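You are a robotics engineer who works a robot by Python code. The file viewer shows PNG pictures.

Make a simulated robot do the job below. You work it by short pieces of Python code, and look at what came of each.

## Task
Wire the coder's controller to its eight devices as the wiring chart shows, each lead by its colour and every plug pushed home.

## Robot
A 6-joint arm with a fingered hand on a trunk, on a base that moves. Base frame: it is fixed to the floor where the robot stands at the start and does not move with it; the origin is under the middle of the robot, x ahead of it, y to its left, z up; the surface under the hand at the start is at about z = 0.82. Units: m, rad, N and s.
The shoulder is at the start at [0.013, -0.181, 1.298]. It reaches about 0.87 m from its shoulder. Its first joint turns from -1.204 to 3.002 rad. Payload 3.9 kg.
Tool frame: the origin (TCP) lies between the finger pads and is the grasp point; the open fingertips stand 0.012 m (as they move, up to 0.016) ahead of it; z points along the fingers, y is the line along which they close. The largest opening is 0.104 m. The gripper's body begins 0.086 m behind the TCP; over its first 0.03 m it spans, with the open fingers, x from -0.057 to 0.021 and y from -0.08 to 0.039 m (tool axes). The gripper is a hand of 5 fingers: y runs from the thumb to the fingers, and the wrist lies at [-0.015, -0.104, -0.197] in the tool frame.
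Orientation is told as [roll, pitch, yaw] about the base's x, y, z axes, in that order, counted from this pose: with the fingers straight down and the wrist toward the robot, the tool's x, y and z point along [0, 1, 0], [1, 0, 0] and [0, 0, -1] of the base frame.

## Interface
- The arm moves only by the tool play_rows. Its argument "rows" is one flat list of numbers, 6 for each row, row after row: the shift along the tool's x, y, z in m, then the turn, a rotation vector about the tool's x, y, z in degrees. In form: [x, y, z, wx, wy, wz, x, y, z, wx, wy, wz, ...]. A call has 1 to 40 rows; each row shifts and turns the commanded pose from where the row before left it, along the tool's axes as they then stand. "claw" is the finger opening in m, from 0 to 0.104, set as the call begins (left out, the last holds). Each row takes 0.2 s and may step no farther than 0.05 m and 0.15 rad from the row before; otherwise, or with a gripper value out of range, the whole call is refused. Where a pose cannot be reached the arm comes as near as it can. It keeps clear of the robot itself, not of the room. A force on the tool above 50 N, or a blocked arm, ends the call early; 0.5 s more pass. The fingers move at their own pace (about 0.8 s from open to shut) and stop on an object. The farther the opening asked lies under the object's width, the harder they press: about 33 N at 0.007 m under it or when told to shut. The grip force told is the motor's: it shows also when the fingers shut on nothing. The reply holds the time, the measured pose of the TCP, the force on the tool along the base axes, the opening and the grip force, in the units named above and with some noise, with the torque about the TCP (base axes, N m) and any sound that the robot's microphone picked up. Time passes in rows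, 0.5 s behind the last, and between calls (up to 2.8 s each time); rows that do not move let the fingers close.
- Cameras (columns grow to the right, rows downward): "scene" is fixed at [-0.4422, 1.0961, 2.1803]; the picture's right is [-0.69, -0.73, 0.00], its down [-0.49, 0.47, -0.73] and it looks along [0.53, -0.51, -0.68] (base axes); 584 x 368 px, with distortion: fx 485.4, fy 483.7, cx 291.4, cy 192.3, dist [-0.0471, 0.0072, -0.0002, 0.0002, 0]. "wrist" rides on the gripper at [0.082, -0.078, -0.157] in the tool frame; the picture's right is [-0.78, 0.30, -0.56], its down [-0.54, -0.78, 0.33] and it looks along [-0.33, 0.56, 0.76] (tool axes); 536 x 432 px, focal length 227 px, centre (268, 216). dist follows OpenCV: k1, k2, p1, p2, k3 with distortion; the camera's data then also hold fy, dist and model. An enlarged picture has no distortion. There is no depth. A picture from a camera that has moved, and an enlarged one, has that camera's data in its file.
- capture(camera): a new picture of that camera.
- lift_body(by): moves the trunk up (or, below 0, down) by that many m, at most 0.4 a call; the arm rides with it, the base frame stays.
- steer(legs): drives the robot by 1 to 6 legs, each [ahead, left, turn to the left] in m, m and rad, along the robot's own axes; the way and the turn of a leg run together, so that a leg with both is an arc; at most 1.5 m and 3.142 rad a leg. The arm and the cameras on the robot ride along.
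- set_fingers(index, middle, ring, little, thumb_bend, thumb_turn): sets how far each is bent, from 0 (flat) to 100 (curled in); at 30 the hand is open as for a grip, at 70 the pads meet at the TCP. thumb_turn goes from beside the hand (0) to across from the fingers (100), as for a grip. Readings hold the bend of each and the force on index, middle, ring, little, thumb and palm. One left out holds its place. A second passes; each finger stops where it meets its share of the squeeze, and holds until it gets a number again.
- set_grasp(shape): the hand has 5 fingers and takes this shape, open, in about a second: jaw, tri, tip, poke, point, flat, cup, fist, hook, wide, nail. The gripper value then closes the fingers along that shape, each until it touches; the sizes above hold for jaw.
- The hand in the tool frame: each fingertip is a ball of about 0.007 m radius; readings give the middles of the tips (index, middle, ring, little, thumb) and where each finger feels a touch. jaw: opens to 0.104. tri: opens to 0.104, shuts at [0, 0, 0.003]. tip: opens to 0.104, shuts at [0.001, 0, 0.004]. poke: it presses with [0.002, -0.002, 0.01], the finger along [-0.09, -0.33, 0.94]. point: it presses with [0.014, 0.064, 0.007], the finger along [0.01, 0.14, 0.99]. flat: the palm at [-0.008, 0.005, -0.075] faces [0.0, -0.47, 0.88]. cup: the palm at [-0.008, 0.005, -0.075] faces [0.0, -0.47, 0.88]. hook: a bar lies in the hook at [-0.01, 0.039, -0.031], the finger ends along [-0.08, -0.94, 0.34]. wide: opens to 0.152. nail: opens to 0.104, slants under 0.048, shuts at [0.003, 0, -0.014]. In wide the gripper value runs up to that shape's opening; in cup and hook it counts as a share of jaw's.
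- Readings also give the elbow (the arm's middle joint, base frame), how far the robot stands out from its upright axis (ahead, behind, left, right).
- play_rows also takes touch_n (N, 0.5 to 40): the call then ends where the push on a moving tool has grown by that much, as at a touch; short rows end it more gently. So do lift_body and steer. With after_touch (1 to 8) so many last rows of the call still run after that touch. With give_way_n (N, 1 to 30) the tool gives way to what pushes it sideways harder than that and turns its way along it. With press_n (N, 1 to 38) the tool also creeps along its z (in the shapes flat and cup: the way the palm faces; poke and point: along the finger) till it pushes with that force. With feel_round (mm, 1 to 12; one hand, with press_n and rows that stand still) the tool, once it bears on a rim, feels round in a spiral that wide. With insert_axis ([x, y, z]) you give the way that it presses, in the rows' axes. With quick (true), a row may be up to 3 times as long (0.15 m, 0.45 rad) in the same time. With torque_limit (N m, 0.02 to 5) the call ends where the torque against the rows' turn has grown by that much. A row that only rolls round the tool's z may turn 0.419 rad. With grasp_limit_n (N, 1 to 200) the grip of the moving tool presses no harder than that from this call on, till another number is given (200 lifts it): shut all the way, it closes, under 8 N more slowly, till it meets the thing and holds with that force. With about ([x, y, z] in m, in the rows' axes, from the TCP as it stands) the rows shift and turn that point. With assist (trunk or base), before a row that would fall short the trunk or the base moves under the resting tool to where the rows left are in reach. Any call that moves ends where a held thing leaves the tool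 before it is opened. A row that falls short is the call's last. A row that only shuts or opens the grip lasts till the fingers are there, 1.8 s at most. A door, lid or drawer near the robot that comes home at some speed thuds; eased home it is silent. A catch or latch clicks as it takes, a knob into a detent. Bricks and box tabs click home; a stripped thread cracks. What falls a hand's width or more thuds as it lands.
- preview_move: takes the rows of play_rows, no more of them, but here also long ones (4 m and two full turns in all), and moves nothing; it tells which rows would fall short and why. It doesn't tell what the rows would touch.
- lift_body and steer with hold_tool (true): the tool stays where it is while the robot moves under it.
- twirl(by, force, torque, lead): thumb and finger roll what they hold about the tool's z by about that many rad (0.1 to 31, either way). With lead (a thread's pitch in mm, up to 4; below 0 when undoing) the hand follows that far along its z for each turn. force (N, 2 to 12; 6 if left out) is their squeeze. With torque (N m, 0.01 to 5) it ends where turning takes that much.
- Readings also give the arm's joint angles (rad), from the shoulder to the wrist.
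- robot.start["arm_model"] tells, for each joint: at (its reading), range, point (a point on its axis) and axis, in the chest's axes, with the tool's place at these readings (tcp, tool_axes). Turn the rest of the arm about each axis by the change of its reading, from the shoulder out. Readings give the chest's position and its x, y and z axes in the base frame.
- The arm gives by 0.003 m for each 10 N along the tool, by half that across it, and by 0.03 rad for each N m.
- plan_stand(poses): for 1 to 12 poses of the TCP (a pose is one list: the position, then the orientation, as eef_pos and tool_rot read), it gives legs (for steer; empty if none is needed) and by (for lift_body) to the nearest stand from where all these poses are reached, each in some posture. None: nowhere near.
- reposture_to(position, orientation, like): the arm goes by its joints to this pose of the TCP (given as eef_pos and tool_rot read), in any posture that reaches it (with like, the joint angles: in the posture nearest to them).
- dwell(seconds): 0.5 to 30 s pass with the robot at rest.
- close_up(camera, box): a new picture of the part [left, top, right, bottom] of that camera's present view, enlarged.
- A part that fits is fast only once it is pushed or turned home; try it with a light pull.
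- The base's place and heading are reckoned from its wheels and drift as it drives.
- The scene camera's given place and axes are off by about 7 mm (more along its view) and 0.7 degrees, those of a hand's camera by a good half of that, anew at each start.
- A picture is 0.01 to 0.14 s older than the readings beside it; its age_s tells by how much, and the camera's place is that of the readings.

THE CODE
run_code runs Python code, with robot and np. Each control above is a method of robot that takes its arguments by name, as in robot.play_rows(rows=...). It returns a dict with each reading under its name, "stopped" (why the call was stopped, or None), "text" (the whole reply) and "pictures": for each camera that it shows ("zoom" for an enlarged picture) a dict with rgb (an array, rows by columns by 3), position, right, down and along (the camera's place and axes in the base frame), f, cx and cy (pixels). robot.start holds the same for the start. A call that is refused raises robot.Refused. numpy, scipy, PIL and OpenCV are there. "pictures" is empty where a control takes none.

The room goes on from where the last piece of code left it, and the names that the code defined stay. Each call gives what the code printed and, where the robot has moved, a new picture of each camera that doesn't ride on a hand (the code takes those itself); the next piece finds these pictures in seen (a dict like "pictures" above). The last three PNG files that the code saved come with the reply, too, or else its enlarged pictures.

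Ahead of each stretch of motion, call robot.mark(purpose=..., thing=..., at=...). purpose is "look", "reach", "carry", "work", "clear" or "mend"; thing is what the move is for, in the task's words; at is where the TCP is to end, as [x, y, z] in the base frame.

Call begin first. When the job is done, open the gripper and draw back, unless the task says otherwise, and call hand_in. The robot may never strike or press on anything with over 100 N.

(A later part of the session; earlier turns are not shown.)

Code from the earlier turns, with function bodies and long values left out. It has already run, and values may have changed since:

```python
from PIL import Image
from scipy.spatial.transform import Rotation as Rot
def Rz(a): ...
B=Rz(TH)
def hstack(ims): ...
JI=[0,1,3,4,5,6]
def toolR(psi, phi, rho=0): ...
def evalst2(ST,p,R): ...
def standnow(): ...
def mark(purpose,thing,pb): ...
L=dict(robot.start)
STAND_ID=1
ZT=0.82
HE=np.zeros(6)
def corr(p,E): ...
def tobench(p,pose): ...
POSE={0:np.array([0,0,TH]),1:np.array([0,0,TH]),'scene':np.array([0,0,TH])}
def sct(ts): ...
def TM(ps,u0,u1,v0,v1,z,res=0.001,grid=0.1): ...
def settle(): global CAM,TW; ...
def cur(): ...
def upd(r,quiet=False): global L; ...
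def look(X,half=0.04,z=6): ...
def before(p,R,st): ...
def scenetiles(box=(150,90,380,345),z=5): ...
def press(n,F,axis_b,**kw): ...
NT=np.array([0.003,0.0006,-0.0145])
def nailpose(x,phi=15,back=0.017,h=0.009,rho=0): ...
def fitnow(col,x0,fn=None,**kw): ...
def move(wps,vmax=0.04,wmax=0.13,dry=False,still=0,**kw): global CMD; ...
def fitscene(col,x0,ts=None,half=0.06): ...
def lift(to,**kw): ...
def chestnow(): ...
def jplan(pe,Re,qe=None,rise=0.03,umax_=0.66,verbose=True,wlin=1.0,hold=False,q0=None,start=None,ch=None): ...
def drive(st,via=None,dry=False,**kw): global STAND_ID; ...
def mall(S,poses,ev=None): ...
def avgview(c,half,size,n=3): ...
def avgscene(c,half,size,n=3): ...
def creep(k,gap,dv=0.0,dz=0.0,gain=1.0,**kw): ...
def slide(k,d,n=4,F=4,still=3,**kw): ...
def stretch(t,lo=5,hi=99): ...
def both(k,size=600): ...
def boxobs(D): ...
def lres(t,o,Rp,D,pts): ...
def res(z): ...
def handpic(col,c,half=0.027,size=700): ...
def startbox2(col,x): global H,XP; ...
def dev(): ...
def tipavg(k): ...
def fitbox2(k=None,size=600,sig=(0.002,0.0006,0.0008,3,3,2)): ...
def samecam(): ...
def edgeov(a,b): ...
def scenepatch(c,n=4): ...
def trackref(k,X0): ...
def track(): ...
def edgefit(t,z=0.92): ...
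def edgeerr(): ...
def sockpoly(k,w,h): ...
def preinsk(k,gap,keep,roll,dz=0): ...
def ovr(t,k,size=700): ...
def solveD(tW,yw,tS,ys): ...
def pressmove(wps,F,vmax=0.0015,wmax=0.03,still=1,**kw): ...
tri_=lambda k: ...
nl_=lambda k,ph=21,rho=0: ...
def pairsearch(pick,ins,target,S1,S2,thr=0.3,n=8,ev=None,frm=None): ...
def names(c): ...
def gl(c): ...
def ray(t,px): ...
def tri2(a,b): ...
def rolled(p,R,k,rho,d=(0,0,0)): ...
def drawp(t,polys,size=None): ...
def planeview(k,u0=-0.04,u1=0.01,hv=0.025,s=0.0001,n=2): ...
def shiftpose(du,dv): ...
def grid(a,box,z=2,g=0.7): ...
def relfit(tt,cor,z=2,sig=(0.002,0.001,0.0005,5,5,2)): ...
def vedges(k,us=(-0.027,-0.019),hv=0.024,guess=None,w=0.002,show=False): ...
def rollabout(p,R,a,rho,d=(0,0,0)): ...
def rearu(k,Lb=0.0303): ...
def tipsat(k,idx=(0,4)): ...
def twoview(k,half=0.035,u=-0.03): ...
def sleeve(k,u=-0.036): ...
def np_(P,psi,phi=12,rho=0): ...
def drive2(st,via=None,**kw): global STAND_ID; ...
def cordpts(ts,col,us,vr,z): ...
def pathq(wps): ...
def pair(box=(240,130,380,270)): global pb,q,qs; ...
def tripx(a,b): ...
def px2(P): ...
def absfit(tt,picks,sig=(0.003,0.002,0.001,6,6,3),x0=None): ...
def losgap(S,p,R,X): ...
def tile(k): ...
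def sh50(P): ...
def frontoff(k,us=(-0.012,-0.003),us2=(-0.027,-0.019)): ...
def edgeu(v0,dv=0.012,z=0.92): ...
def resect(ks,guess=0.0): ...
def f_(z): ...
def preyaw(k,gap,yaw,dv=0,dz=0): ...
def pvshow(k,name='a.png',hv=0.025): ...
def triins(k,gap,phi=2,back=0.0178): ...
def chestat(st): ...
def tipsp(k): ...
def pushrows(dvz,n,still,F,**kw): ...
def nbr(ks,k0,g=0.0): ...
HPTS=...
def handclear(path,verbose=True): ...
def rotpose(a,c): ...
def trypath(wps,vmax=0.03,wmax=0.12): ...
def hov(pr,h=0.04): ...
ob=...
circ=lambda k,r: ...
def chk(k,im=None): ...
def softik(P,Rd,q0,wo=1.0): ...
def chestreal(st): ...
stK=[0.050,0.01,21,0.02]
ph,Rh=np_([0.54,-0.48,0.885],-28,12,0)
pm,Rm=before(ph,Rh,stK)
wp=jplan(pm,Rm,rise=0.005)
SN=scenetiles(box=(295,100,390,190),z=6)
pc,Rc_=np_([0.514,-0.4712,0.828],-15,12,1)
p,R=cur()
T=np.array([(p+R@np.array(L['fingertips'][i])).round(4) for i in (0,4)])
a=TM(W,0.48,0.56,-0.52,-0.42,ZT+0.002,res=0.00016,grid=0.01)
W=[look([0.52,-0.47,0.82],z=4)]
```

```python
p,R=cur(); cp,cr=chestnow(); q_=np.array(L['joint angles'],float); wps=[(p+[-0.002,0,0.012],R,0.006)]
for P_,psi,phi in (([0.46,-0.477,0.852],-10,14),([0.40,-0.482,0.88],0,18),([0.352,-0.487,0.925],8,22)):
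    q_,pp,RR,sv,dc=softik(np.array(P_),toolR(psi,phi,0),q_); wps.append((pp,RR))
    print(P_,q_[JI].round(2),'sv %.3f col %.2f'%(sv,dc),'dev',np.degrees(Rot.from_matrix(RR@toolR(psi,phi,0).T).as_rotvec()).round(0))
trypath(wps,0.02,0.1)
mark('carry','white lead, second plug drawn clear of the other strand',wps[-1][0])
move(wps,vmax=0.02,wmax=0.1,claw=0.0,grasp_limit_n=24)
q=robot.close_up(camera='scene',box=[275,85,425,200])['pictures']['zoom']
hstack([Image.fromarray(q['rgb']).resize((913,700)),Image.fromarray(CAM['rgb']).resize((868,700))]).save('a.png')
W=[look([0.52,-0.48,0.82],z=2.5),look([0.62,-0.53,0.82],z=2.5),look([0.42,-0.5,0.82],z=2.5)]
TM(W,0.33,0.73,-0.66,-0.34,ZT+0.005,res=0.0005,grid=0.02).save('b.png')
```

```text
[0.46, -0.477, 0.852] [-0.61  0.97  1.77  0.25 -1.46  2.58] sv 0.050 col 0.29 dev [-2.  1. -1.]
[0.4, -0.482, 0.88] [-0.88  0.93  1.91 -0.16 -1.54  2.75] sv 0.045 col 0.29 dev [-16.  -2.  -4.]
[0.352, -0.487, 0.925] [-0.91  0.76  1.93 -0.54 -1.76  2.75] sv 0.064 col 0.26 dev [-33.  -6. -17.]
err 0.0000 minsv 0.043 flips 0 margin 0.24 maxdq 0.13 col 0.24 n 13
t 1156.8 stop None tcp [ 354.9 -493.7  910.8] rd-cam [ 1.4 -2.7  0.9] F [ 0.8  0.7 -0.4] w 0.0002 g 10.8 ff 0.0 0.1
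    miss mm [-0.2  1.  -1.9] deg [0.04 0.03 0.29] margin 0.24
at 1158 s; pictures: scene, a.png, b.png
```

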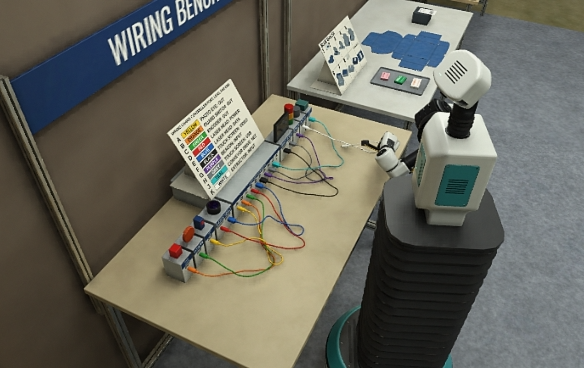

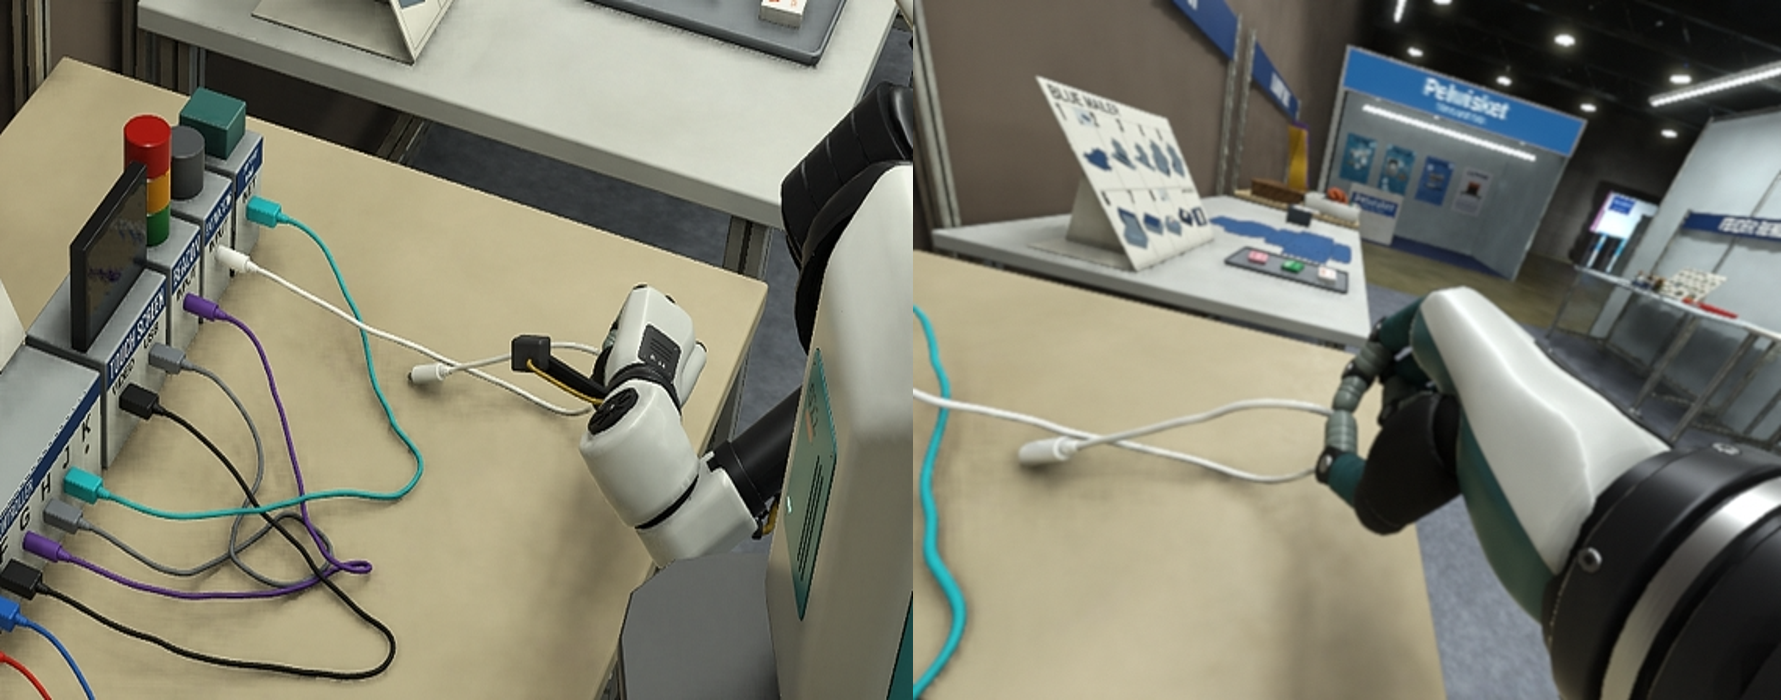

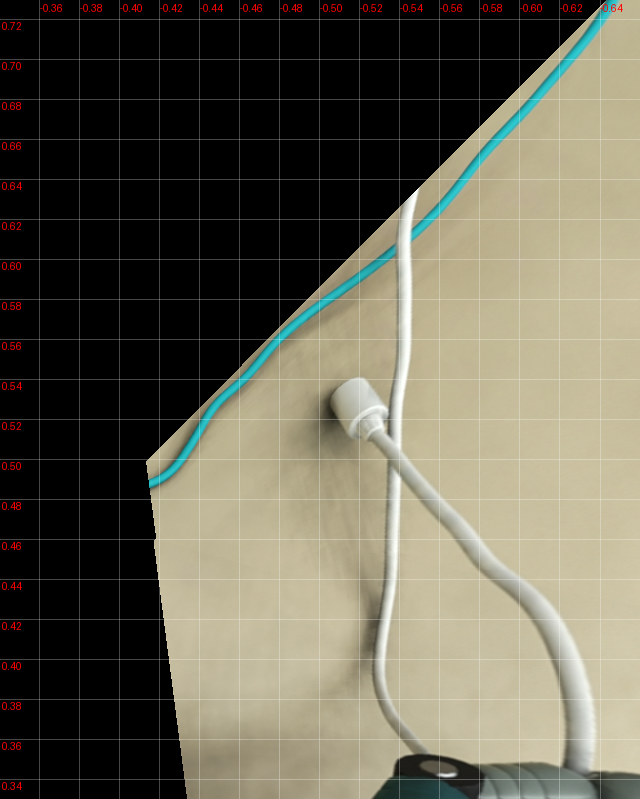

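```python
pb_=tobench(corr(CAM,HE),POSE[STAND_ID]); qs_=sct([q])[0]; k_=q['rgb'].shape[1]/913
def t2(a,b): return tri2(ray(pb_,((a[0]-913)*536/868,a[1]*432/700)),ray(qs_,(b[0]*k_,b[1]*k_)))
print('shoulder',t2((1030,456),(417,377)),'rear',t2((1066,448),(441,371)))
s=standnow()
for l in (0.022,0.05):
  for P_ in ((0.52,-0.50),(0.50,-0.48),(0.48,-0.46)):
    print(l,P_,[float(mall([np.r_[s[:3],l]],hov(nailpose([P_[0],P_[1],a_],21,0.019),0.025),evalst2)[0].round(2)) for a_ in (-30,-15,0,15,30,45)])
p,R=cur(); cp,cr=chestnow(); q0_=np.array(L['joint angles'],float)
for P_,psi,phi in (([0.33,-0.43,0.96],5,25),([0.32,-0.45,0.96],5,25),([0.33,-0.50,0.89],8,22),([0.33,-0.53,0.86],8,15),([0.34,-0.57,0.86],8,15)):
    q_,pp,RR,sv,dc=softik(np.array(P_),toolR(psi,phi,0),q0_)
    print(P_,q_[JI].round(2),'sv %.3f col %.2f'%(sv,dc),'dev',np.degrees(Rot.from_matrix(RR@toolR(psi,phi,0).T).as_rotvec()).round(0),'low %.3f'%((pp+HPTS[:,:3]@RR.T)[:,2]-HPTS[:,3]).min())
Image.fromarray(avgview(p+R@NT-[0,0,0.005],0.03,700)['rgb']).save('a.png'); print(L['text'])
```

```text
shoulder (array([ 0.525, -0.503,  0.799]), np.float64(0.028058543769741973)) rear (array([ 0.503, -0.504,  0.812]), np.float64(0.027083448696793876))
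0.022 (0.52, -0.5) [0.34, 0.38, 0.3, -0.03, -1.0, -1.0]
0.022 (0.5, -0.48) [0.28, 0.31, 0.23, -1.0, -1.0, -1.0]
0.022 (0.48, -0.46) [0.23, 0.27, 0.19, -1.0, -1.0, -1.0]
0.05 (0.52, -0.5) [0.38, 0.45, 0.49, 0.42, 0.26, -1.0]
0.05 (0.5, -0.48) [0.33, 0.4, 0.43, 0.34, 0.21, -1.0]
0.05 (0.48, -0.46) [0.29, 0.36, 0.38, 0.28, 0.13, -1.0]
[0.33, -0.43, 0.96] [-0.91  0.54  2.05 -0.88 -1.77  2.74] sv 0.085 col 0.21 dev [-33. -14. -15.] low 0.934
[0.32, -0.45, 0.96] [-0.92  0.54  1.92 -1.   -1.77  2.75] sv 0.101 col 0.21 dev [-43. -15. -13.] low 0.923
[0.33, -0.5, 0.89] [-0.91  0.79  1.91 -0.32 -1.75  2.7 ] sv 0.059 col 0.26 dev [-28.   5. -19.] low 0.867
[0.33, -0.53, 0.86] [-0.91  0.85  1.81 -0.17 -1.63  2.62] sv 0.059 col 0.28 dev [-26.   6. -15.] low 0.839
[0.34, -0.57, 0.86] [-0.91  0.92  1.7  -0.11 -1.56  2.65] sv 0.057 col 0.29 dev [-28.   6. -16.] low 0.838
time_s: 1156.8
eef_pos: [0.5144, -0.3433, 0.9117]
tool_rot: [0.513, -0.564, -1.365]
force: [0.5, 1.0, -0.4]
ft_torque: [0.03, 0.01, 0.01]
gripper_width: 0.0002
grasp_force: 10.8
shape: nail
bend: [75.0, 100.0, 100.0, 100.0, 51.0, 100.0]
finger forces: [0.0, 0.1, 0.1, 0.1, 0.1, 0.0]
fingertips: [[0.0046, 0.0059, -0.0125], [-0.0078, -0.0022, -0.0591], [-0.0254, -0.0036, -0.0658], [-0.0368, -0.0043, -0.071], [0.0028, -0.0071, -0.0137]]
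joint angles: [-0.913, 0.759, 0.0, 1.936, -0.541, -1.761, 2.747]
elbow: [0.2046, -0.4015, 1.1502]
joints allow a turn about the tool's z of: [0.349, -0.698]
trunk travel left (down, up): [-0.422, 0.035]
robot x, y, heading: [0.0361, 0.0051, 0.775]
stands out: [0.284, 0.32, 0.287, 0.603]
chest position: [0.0171, -0.0199, 1.3199]
chest axes: [[0.7166, 0.6975, -0.0025], [-0.6975, 0.7166, 0.0036], [0.0043, -0.0008, 1.0]]
at 1158 s; pictures: a.png
```

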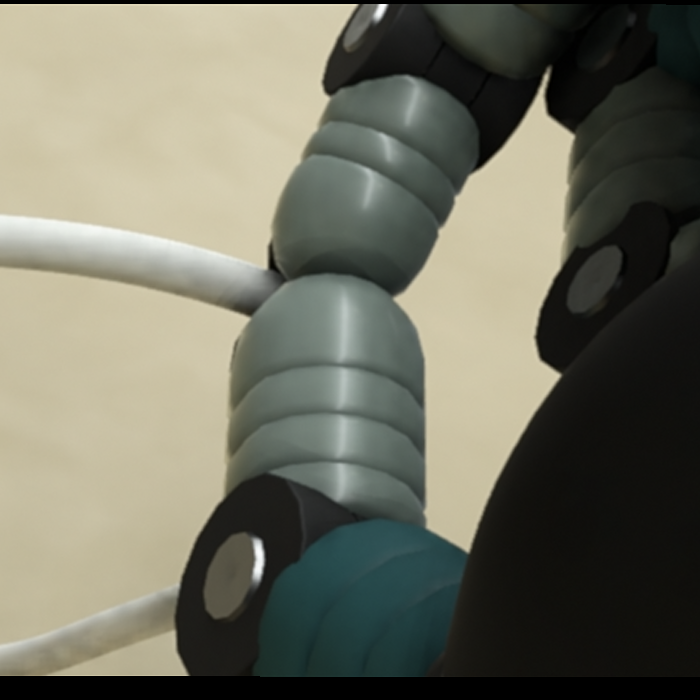

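```python
lift(0.048); p,R=cur(); cp,cr=chestnow(); q_=np.array(L['joint angles'],float); wps=[]
for P_,psi,phi in (([0.355,-0.425,0.965],5,25),([0.347,-0.53,0.935],10,22),([0.347,-0.612,0.878],15,15),([0.343,-0.592,0.853],15,12)):
    q_,pp,RR,sv,dc=softik(np.array(P_),toolR(psi,phi,0),q_); wps.append((pp,RR))
    print(P_,q_[JI].round(2),'sv %.3f col %.2f'%(sv,dc),'dev',np.degrees(Rot.from_matrix(RR@toolR(psi,phi,0).T).as_rotvec()).round(0),'low %.3f'%((pp+HPTS[:,:3]@RR.T)[:,2]-HPTS[:,3]).min())
trypath(wps,0.02,0.1)
mark('carry','white lead, second plug laid clear of the other strand',wps[-1][0])
move(wps,vmax=0.02,wmax=0.1,claw=0.0,grasp_limit_n=24)
q=robot.close_up(camera='scene',box=[275,85,425,200])['pictures']['zoom']
hstack([Image.fromarray(q['rgb']).resize((913,700)),Image.fromarray(CAM['rgb']).resize((868,700))]).save('a.png')
SN=scenetiles(box=(295,100,410,200),z=6)
TM(SN,0.28,0.73,-0.70,-0.34,ZT+0.005,res=0.0005,grid=0.02).save('b.png')
```

```text
t 1158.9 stop None tcp [ 354.3 -494.8  937.1] rd-cam [ 1.8 -2.6 -0.7] F [ 0.2 -0.1  1.1] w 0.0002 g 10.4 ff 0.1 0.1
[0.355, -0.425, 0.965] [-0.91  0.7   2.14 -0.53 -1.76  2.68] sv 0.053 col 0.24 dev [-22.  -4. -12.] low 0.946
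[0.347, -0.53, 0.935] [-0.91  0.86  1.84 -0.32 -1.76  2.74] sv 0.055 col 0.28 dev [-33.   1. -21.] low 0.909
[0.347, -0.612, 0.878] [-0.91  0.95  1.55 -0.13 -1.4   2.6 ] sv 0.062 col 0.30 dev [-29.   6. -18.] low 0.855
[0.343, -0.592, 0.853] [-0.91  0.93  1.57 -0.09 -1.31  2.52] sv 0.066 col 0.29 dev [-23.   6. -14.] low 0.835
err 0.0000 minsv 0.049 flips 0 margin 0.21 maxdq 0.07 col 0.25 n 18
t 1162.9 stop None tcp [ 342.  -596.2  839.2] rd-cam [ 0.6 -3.4  0. ] F [-1.  -0.4 -0.2] w 0.0002 g 10.6 ff 0.0 0.1
    miss mm [1.2 0.8 0. ] deg [-0.09 -0.02 -0.34] margin 0.21
at 1163 s; pictures: scene, a.png, b.png
```

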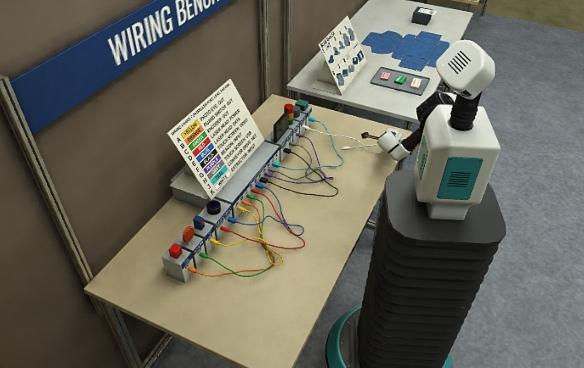

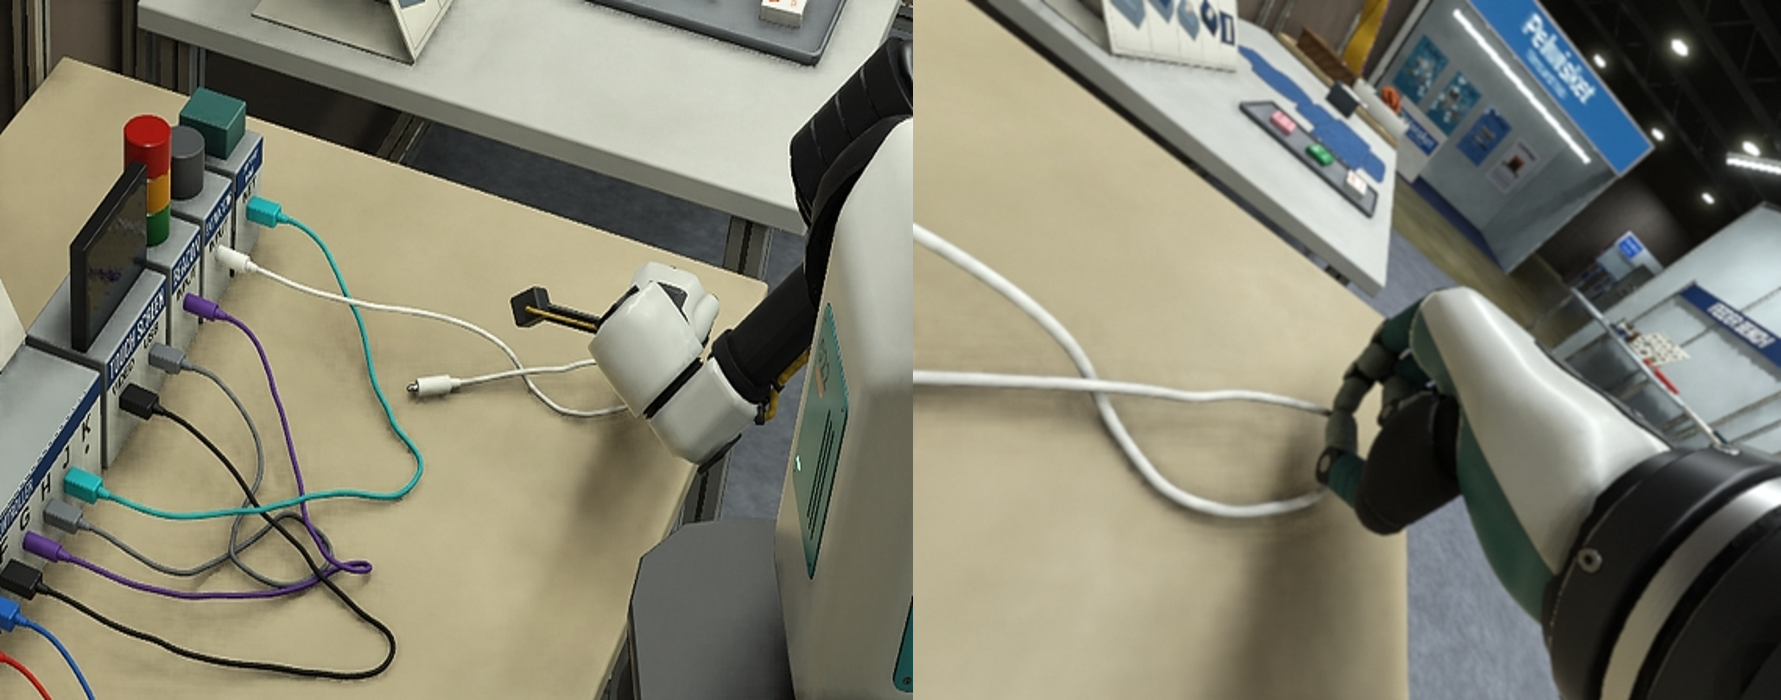

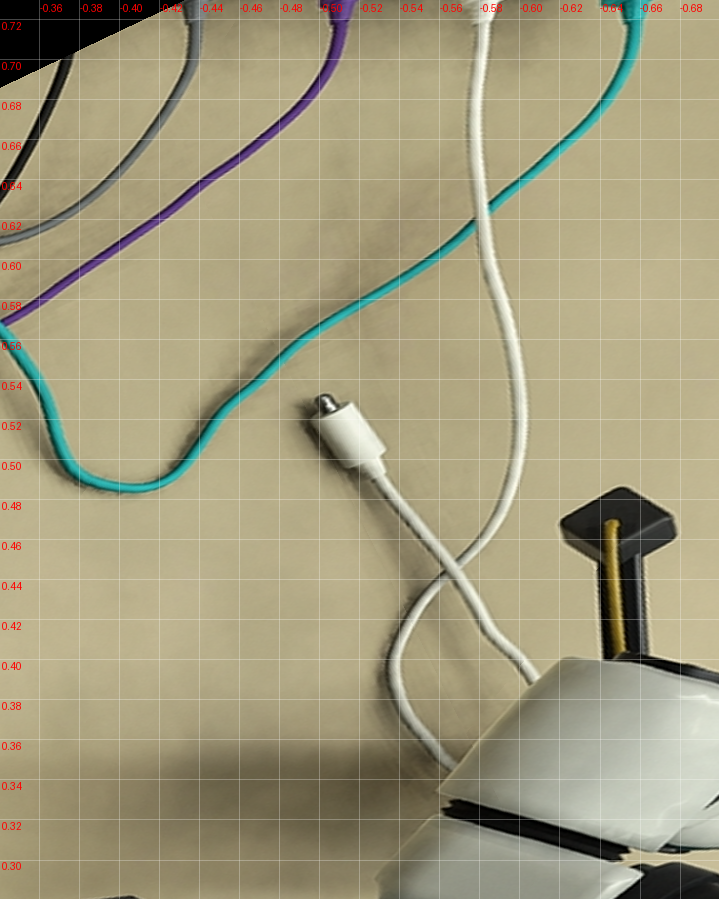

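```python
p,R=cur(); mark('clear','white lead',p+[0.02,0.02,0.04])
upd(robot.play_rows(rows=list(np.r_[R.T@[0,0,-0.004],0,0,0])*2,claw=0.025))
SN=scenetiles(box=(295,100,410,200),z=6)
xW2,o2=fitscene('white',[0.524,-0.503,32])
hstack([TM(SN,0.28,0.73,-0.70,-0.34,ZT+0.005,res=0.0007,grid=0.02),o2.resize((480,480)),Image.fromarray(CAM['rgb'])]).save('a.png')
s=standnow(); print([float(mall([s],hov(nailpose([xW2[0],xW2[1],xW2[2]+d_],ph_,0.019),0.035),evalst2)[0].round(2)) for d_ in (0,-6) for ph_ in (18,21,25)])
```

```text
t 1164.4 stop None tcp [ 341.6 -597.2  832.4] rd-cam [ 1.  -2.8 -0.6] F [-0.7  0.2  0. ] w 0.026 g 0.0 ff 0.1 0.1
white [ 518.9 -509.2] 32.6 85 0.2
[0.09, 0.09, -1.0, 0.16, 0.16, 0.1]
at 1164 s; pictures: scene, a.png
```

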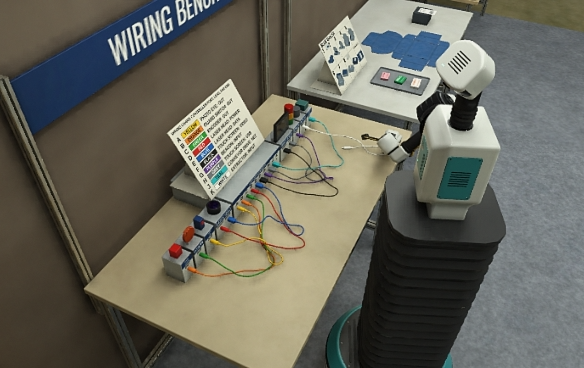

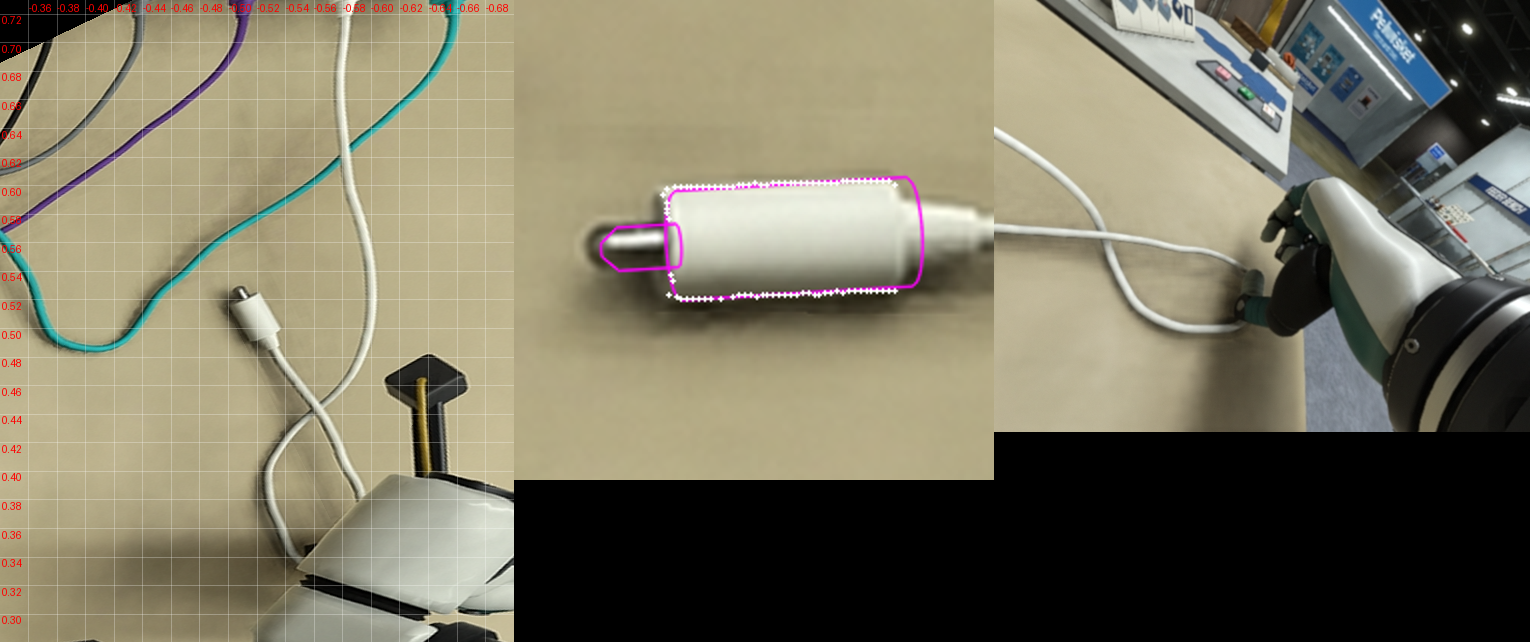

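```python
p,R=cur(); cp,cr=chestnow(); xh=[0.5205,-0.508,28]
pg,Rg=nailpose(xh,21,0.019,h=0.0075)
q_=np.array(L['joint angles'],float); wps=[(p+[0,0,0.025],R,0.012)]
for P_,psi,phi in (([0.42,-0.555,0.872],18,18),):
    q_,pp,RR,sv,dc=softik(np.array(P_),toolR(psi,phi,0),q_); wps.append((pp,RR))
wps+=[(pg+[0,0,0.022],Rg)]
Qs=trypath(wps+[(pg,Rg)],0.025,0.1); print(Qs[-1].round(2))
mark('reach','white lead, second plug',pg)
move(wps,vmax=0.025,wmax=0.1)
xb,ob=fitnow('white',[0.5205,-0.508,32.6],srch=(0.004,0.002,0.001)); hstack([ob,Image.fromarray(CAM['rgb'])]).save('a.png')
```

```text
err 0.0000 minsv 0.046 flips 0 margin 0.16 maxdq 0.13 col 0.29 n 13
[-0.66  0.94  0.    1.34 -0.06 -0.52  2.29]
t 1167.9 stop None tcp [ 505.4 -514.9  834.5] rd-cam [ 1.4 -1.5  0.1] F [ 0.8  0.1 -0.4] w 0.026 g 0.1 ff 0.0 0.1
    miss mm [-0.1  0.4 -0.4] deg [-0.01 -0.06  0.07] margin 0.15
fit [ 518.2 -505.4] [47.7] n 15 rms 0.40
Traceback (most recent call last):
  File "code600", line 10, in <module>
    xb,ob=fitnow('white',[0.5205,-0.508,32.6],srch=(0.004,0.002,0.001)); hstack([ob,Image.fromarray(CAM['rgb'])]).save('a.png')
          ~~~~~~^^^^^^^^^^^^^^^^^^^^^^^^^^^^^^^^^^^^^^^^^^^^^^^^^^^^^^^
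  File "code48", line 14, in fitnow
    if info['n']<25: raise Stop('fit')
                     ^^^^^^^^^^^^^^^^^
Stop: fit
at 1168 s; pictures: scene, 5146_zoom.png
```

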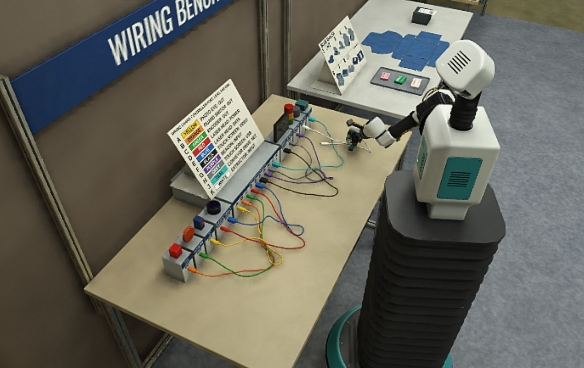

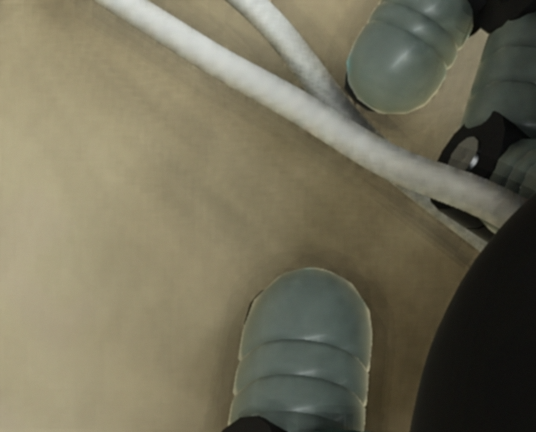

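```python
q=robot.close_up(camera='scene',box=[295,95,395,175])['pictures']['zoom']
settle()
hstack([Image.fromarray(q['rgb']).resize((875,700)),Image.fromarray(CAM['rgb']).resize((868,700))]).save('a.png')
p,R=cur()
Image.fromarray(stretch(avgscene(p+[-0.02,0,0.02],0.08,900,n=3),1,99.5)['rgb']).save('b.png')
SN=scenetiles(box=(290,95,410,200),z=6)
TM(SN,0.28,0.76,-0.74,-0.34,ZT+0.005,res=0.0005,grid=0.02).save('c.png'); print(L['text'])
```

```text
time_s: 1167.9
eef_pos: [0.6608, -0.3031, 0.8346]
tool_rot: [0.366, -0.001, -0.68]
force: [0.7, 0.4, -0.4]
ft_torque: [0.05, -0.02, -0.02]
gripper_width: 0.026
grasp_force: 0.1
shape: nail
bend: [71.0, 93.0, 95.0, 96.0, 50.0, 100.0]
finger forces: [0.0, 0.0, 0.1, 0.1, 0.1, 0.0]
fingertips: [[0.0024, 0.0197, -0.0136], [-0.0089, -0.0037, -0.0472], [-0.0253, -0.0071, -0.056], [-0.0371, -0.0078, -0.0623], [0.0019, -0.0205, -0.0148]]
joint angles: [-0.806, 1.07, 0.0, 1.433, -0.093, -0.534, 2.499]
elbow: [0.3049, -0.3893, 1.2156]
joints allow a turn about the tool's z of: [2.094, -0.175]
trunk travel left (down, up): [-0.448, 0.009]
robot x, y, heading: [0.0361, 0.0051, 0.775]
stands out: [0.284, 0.32, 0.287, 0.719]
chest position: [0.0172, -0.021, 1.3453]
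chest axes: [[0.7166, 0.6975, 0.0006], [-0.6975, 0.7166, 0.0044], [0.0026, -0.0036, 1.0]]
at 1168 s; pictures: a.png, b.png, c.png
```

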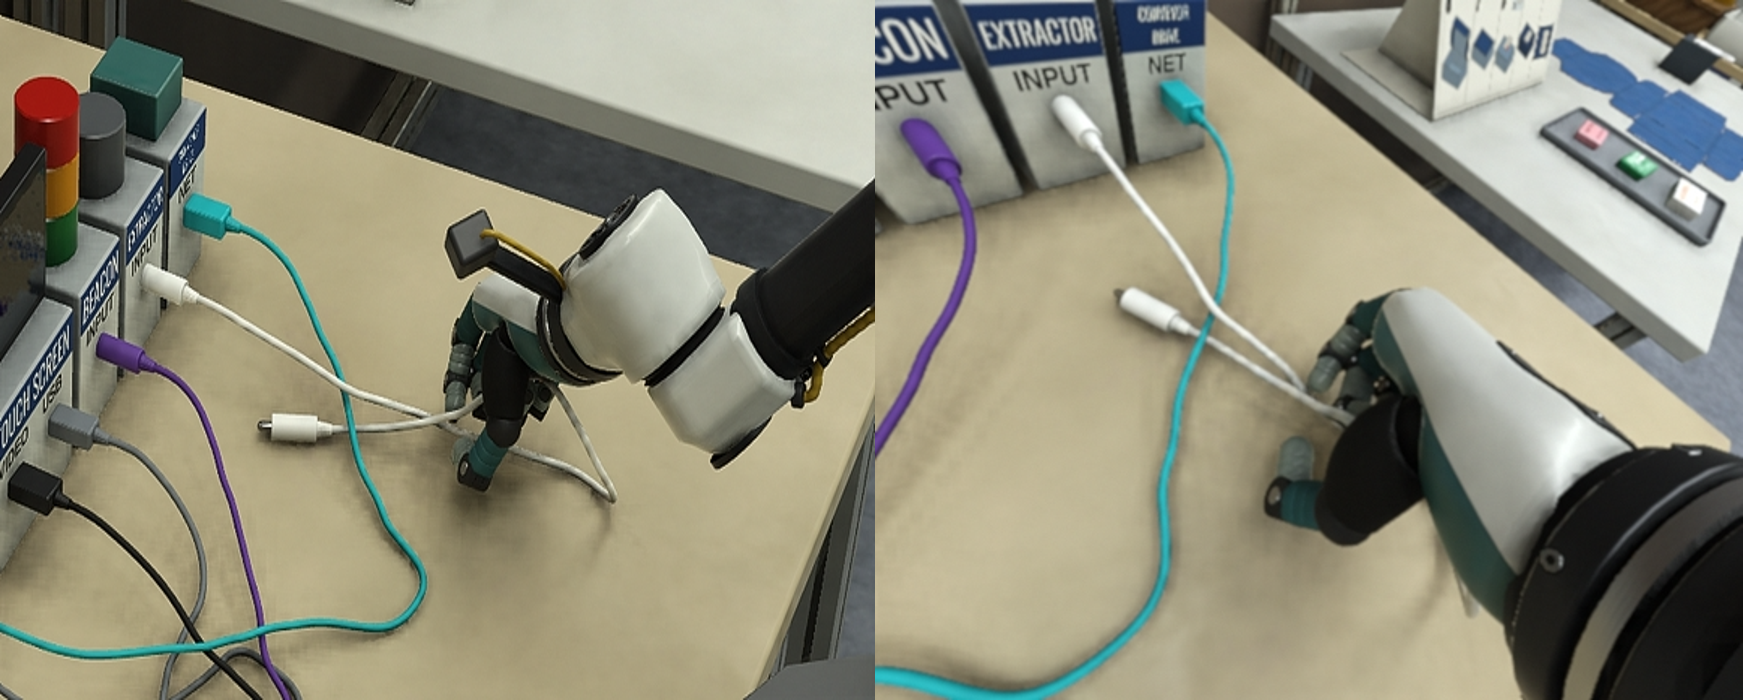

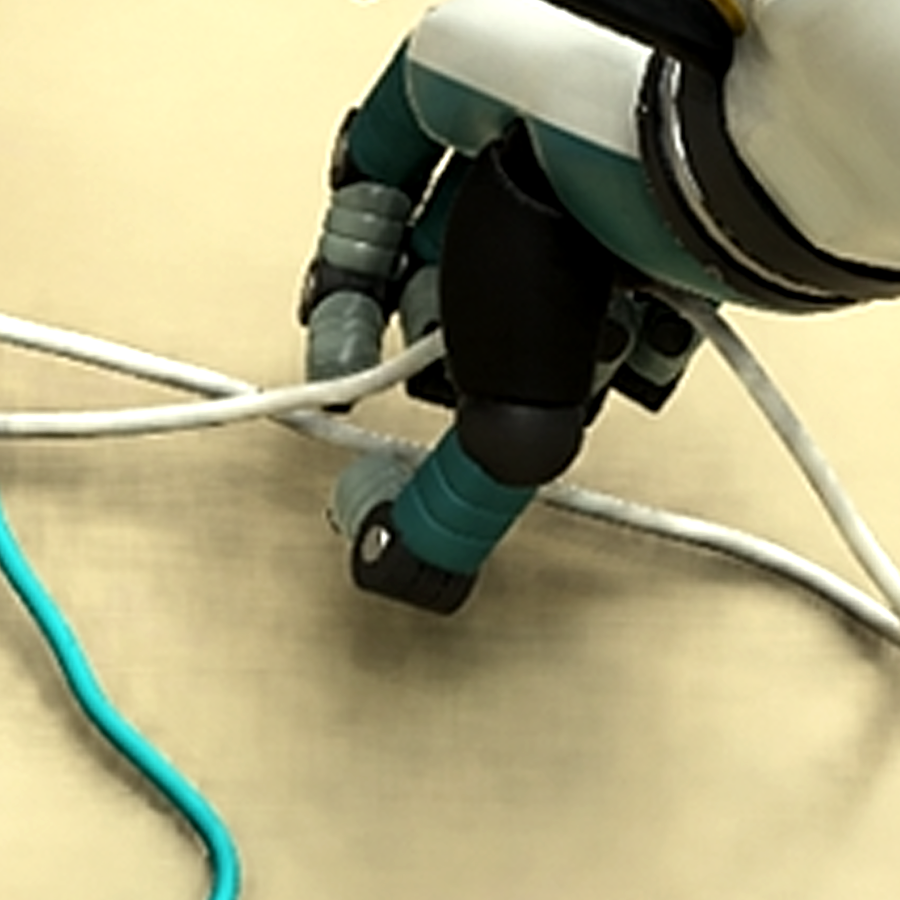

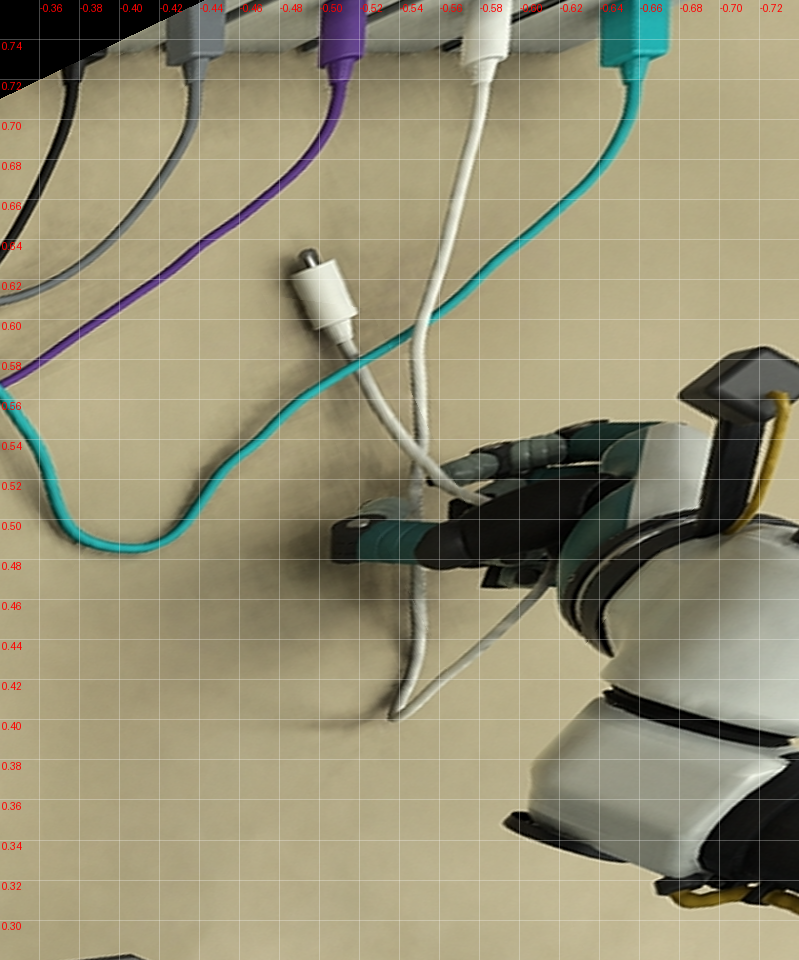

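```python
p,R=cur(); cp,cr=chestnow(); q_=np.array(L['joint angles'],float); wps=[]
for P_,psi,phi in (([0.47,-0.495,0.853],15,20),([0.425,-0.465,0.865],5,18),([0.395,-0.445,0.88],0,18)):
    q_,pp,RR,sv,dc=softik(np.array(P_),toolR(psi,phi,0),q_); wps.append((pp,RR))
    print(P_,q_[JI].round(2),'sv %.3f col %.2f'%(sv,dc),'dev',np.degrees(Rot.from_matrix(RR@toolR(psi,phi,0).T).as_rotvec()).round(0),'low %.3f'%((pp+HPTS[:,:3]@RR.T)[:,2]-HPTS[:,3]).min())
trypath(wps,0.012,0.08)
mark('mend','white lead, second plug drawn back from under the teal cord',wps[-1][0])
move(wps,vmax=0.012,wmax=0.08)
def survey():
    global SN,q
    q=robot.close_up(camera='scene',box=[295,95,405,183])['pictures']['zoom']
    hstack([Image.fromarray(q['rgb']).resize((875,700)),Image.fromarray(CAM['rgb']).resize((868,700))]).save('a.png')
    SN=scenetiles(box=(290,95,410,200),z=6)
    TM(SN,0.28,0.76,-0.74,-0.34,ZT+0.005,res=0.0006,grid=0.02).save('c.png')
survey()
```

```text
[0.47, -0.495, 0.853] [-0.87  1.06  1.63 -0.03 -0.84  2.63] sv 0.051 col 0.32 dev [ 0. -0.  0.] low 0.845
[0.425, -0.465, 0.865] [-0.9   1.01  1.85 -0.01 -1.19  2.72] sv 0.045 col 0.31 dev [-2. -0. -1.] low 0.856
[0.395, -0.445, 0.88] [-0.9   0.92  1.97 -0.08 -1.4   2.75] sv 0.045 col 0.29 dev [-5. -1. -2.] low 0.870
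err 0.0000 minsv 0.044 flips 0 margin 0.24 maxdq 0.09 col 0.29 n 13
t 1171.6 stop None tcp [ 396.1 -444.9  865.1] rd-cam [ 1.1 -1.6  0.4] F [ 0.3 -0.6 -0.2] w 0.026 g 0.1 ff 0.0 0.0
    miss mm [-0.8  0.9 -0.2] deg [ 0.07 -0.1   0.02] margin 0.24
at 1172 s; pictures: scene, a.png, c.png
```

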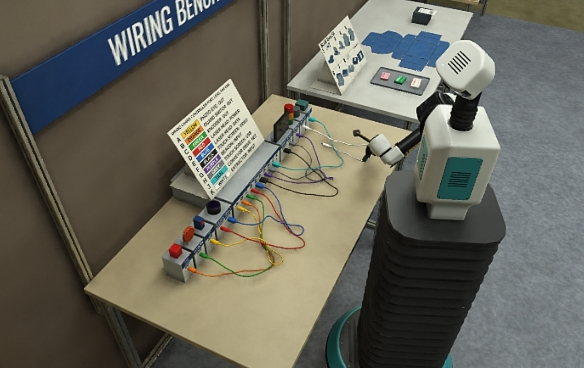

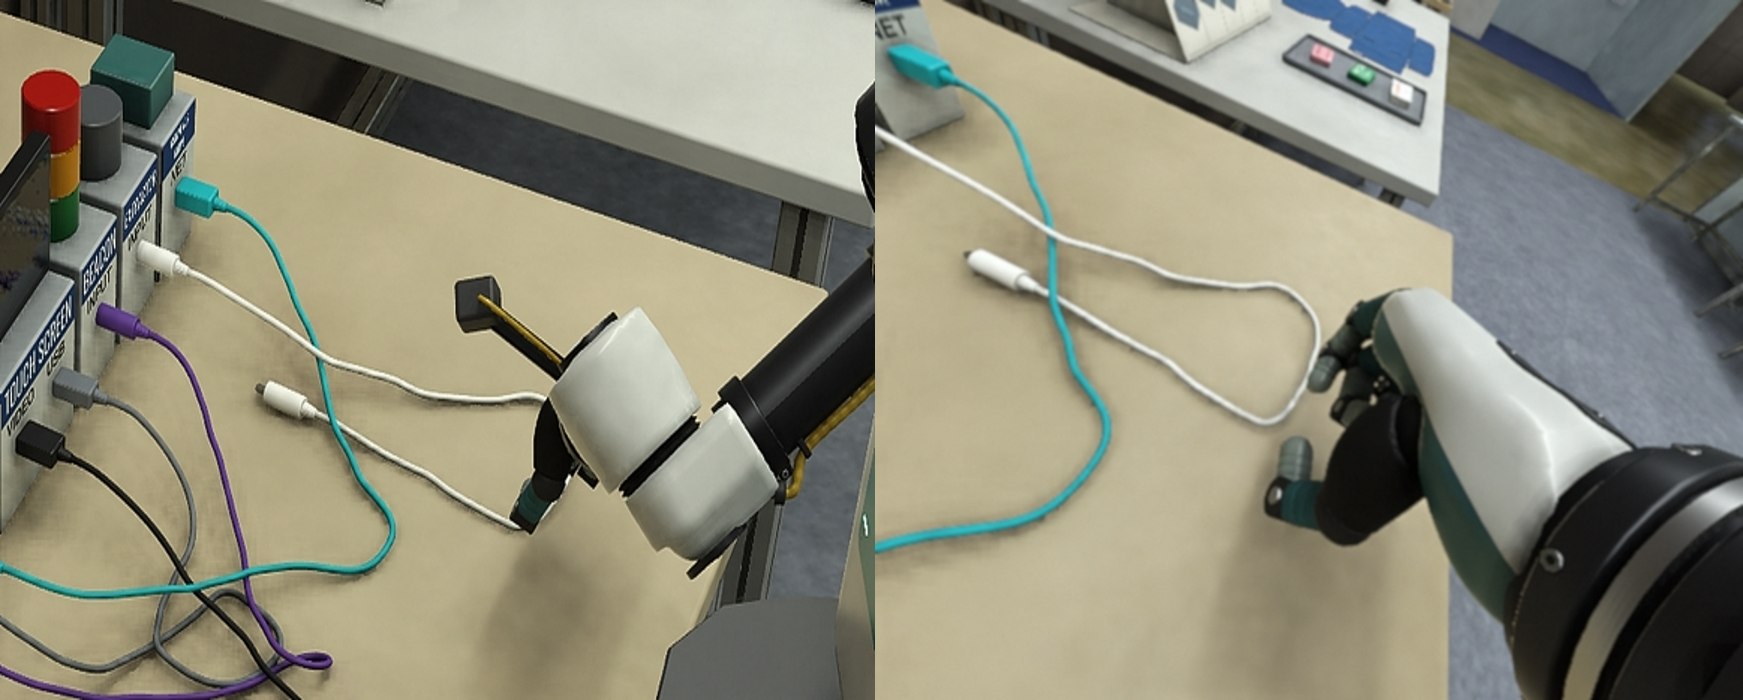

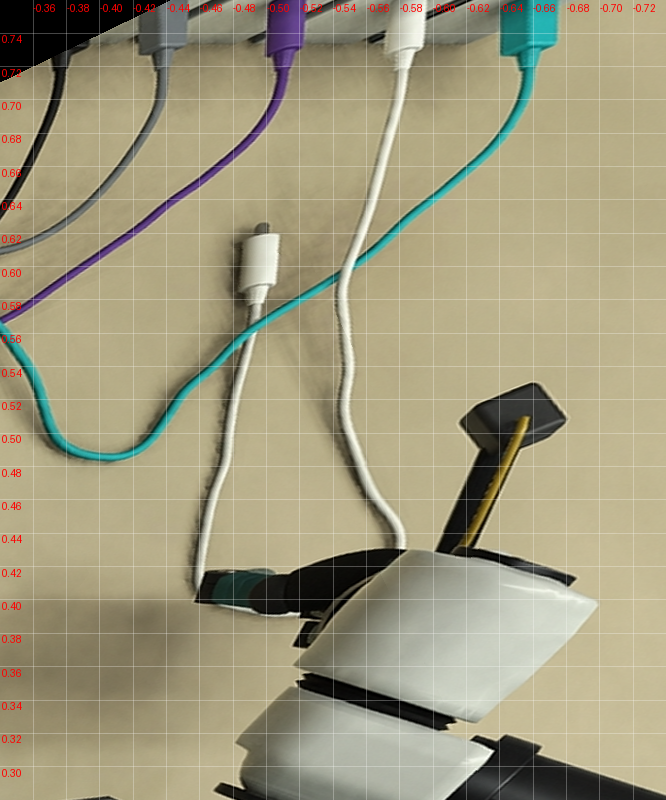

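```python
W=[look([0.44,-0.465,0.82],z=3)]
a=TM(W,0.38,0.50,-0.52,-0.42,ZT+0.002,res=0.0002,grid=0.01)
pc,Rc_=np_([0.43,-0.463,0.828],-8,10,1); p,R=cur(); cp,cr=chestnow(); trypath([(pc+[0,0,0.016],Rc_),(pc,Rc_)],0.012)
mark('mend','white lead, by its cord',pc)
move([(pc+[0,0,0.017],Rc_)],vmax=0.01,claw=0.012)
W=[look([0.43,-0.465,0.82],z=4)]
hstack([a,TM(W,0.38,0.50,-0.52,-0.42,ZT+0.002,res=0.0002,grid=0.01)]).save('a.png')
p,R=cur(); print([(p+R@np.array(L['fingertips'][i])).round(4) for i in (0,4)],tobench(corr(CAM,HE),POSE[STAND_ID])['position'])
```

```text
err 0.0000 minsv 0.048 flips 0 margin 0.28 maxdq 0.06 col 0.25 n 8
t 1173.5 stop None tcp [ 430.  -462.4  830.3] rd-cam [ 1.  -2.5  0.1] F [-0.2 -0.7 -0.5] w 0.0124 g 0.1 ff 0.0 0.0
    miss mm [ 0.3 -0.4  0.1] deg [-0.05  0.11  0.34] margin 0.28
[array([ 0.43 , -0.476,  0.845]), array([ 0.431, -0.449,  0.845])] [ 0.492 -0.397  1.008]
at 1173 s; pictures: scene, a.png
```

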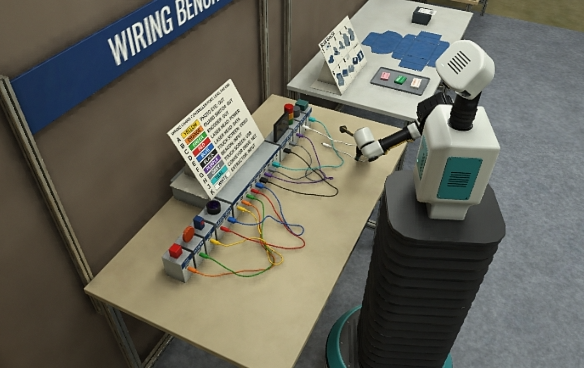

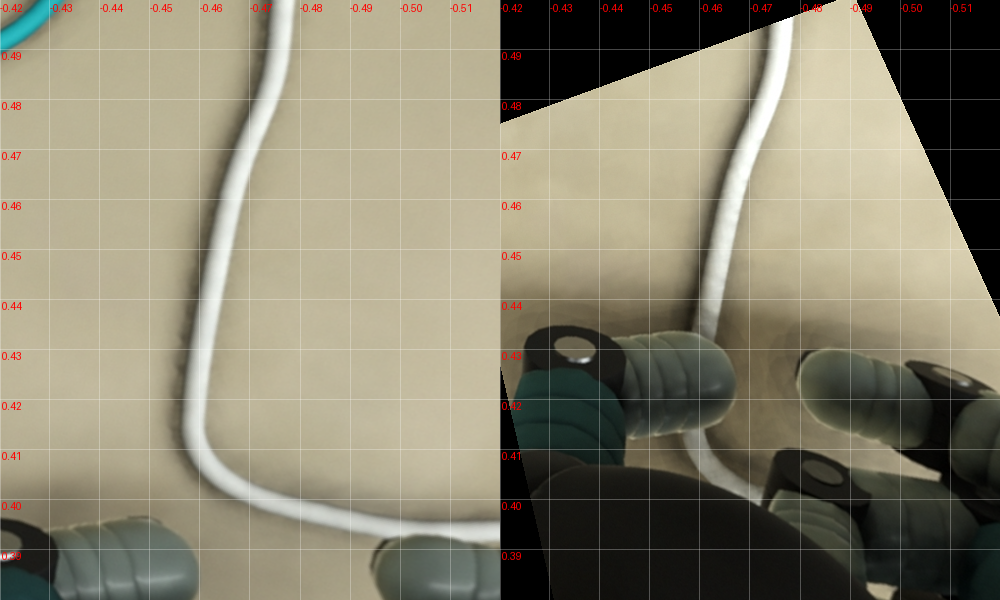

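```python
p,R=cur()
move([(p+[0,0.0015,-0.0165],R)],vmax=0.006,touch_n=4)
press(3,3,[0,0,-1])
if (B.T@L['force'])[2]<1.5: press(3,3,[0,0,-1])
p,R=cur(); T=np.array([(p+R@np.array(L['fingertips'][i])).round(4) for i in (0,4)]); print(T,L['finger forces'])
assert T[:,2].mean()<0.8298
press(5,3,[0,0,-1],claw=0.0,grasp_limit_n=24)
p,R=cur(); cp,cr=chestnow(); q_=np.array(L['joint angles'],float); wps=[(p+[-0.004,0,0.008],R,0.006)]
for P_,psi,phi in (([0.375,-0.468,0.838],-3,8),([0.32,-0.475,0.838],0,6)):
    q_,pp,RR,sv,dc=softik(np.array(P_),toolR(psi,phi,0),q_,wo=3); wps.append((pp,RR))
    print(P_,q_[JI].round(2),'sv %.3f col %.2f'%(sv,dc),'dev',np.degrees(Rot.from_matrix(RR@toolR(psi,phi,0).T).as_rotvec()).round(0),'low %.3f'%((pp+HPTS[:,:3]@RR.T)[:,2]-HPTS[:,3]).min())
trypath(wps,0.012,0.08)
mark('mend','white lead, second plug drawn back from under the teal cord',wps[-1][0])
if min(((w[0]+HPTS[:,:3]@w[1].T)[:,2]-HPTS[:,3]).min() for w in wps)>0.823: move(wps,vmax=0.012,wmax=0.08,claw=0.0,grasp_limit_n=24)
survey()
```

```text
t 1174.8 stop None tcp [ 430.3 -461.1  813.9] rd-cam [ 1.1 -2.3 -0.8] F [ 0.6 -0.1 -0.4] w 0.0124 g 0.0 ff 0.0 0.0
    miss mm [ 0.3 -0.1  0.1] deg [ 0.04  0.04 -0.03] margin 0.52
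t 1175.9 stop None tcp [ 431.  -461.6  812.6] rd-cam [ 1.8 -1.9  0.2] F [-0.8 -0.2  5.5] w 0.0125 g 0.0 ff 3.6 1.3
    ['mean force: [0.14, -0.72, 2.2]', 'touch: [[0.0008, 0.0142, -0.0067], -, -, -, [-0.0011, -0.0076, -0.0084]]']
[[ 0.43  -0.475  0.827]
 [ 0.432 -0.448  0.828]] [3.6, 0.1, 0.0, 0.0, 1.3, 0.0]
t 1177.4 stop None tcp [ 429.8 -459.3  813.5] rd-cam [ 1.  -2.4 -0.7] F [-0.   1.4  3.8] w 0.0001 g 24.4 ff 0.0 3.4
    ['mean force: [-0.51, -0.37, 3.75]', 'touch: [-, -, -, -, [-0.0013, -0.0027, -0.0074]]']
[0.375, -0.468, 0.838] [-0.86  0.93  1.85  0.16 -1.32  2.59] sv 0.054 col 0.29 dev [-0.  0. -0.] low 0.829
[0.32, -0.475, 0.838] [-0.91  0.83  1.88  0.03 -1.45  2.55] sv 0.060 col 0.27 dev [-7.  3. -3.] low 0.828
err 0.0000 minsv 0.055 flips 0 margin 0.24 maxdq 0.05 col 0.25 n 13
t 1180.4 stop None tcp [ 318.5 -477.1  822.9] rd-cam [-0.2 -0.9 -1. ] F [-0.   0.4 -0.7] w 0.0001 g 10.7 ff 0.0 0.0
    miss mm [ 0.7 -1.1 -0.4] deg [ 0.16 -0.22 -0.27] margin 0.24
at 1180 s; pictures: scene, a.png, c.png
```

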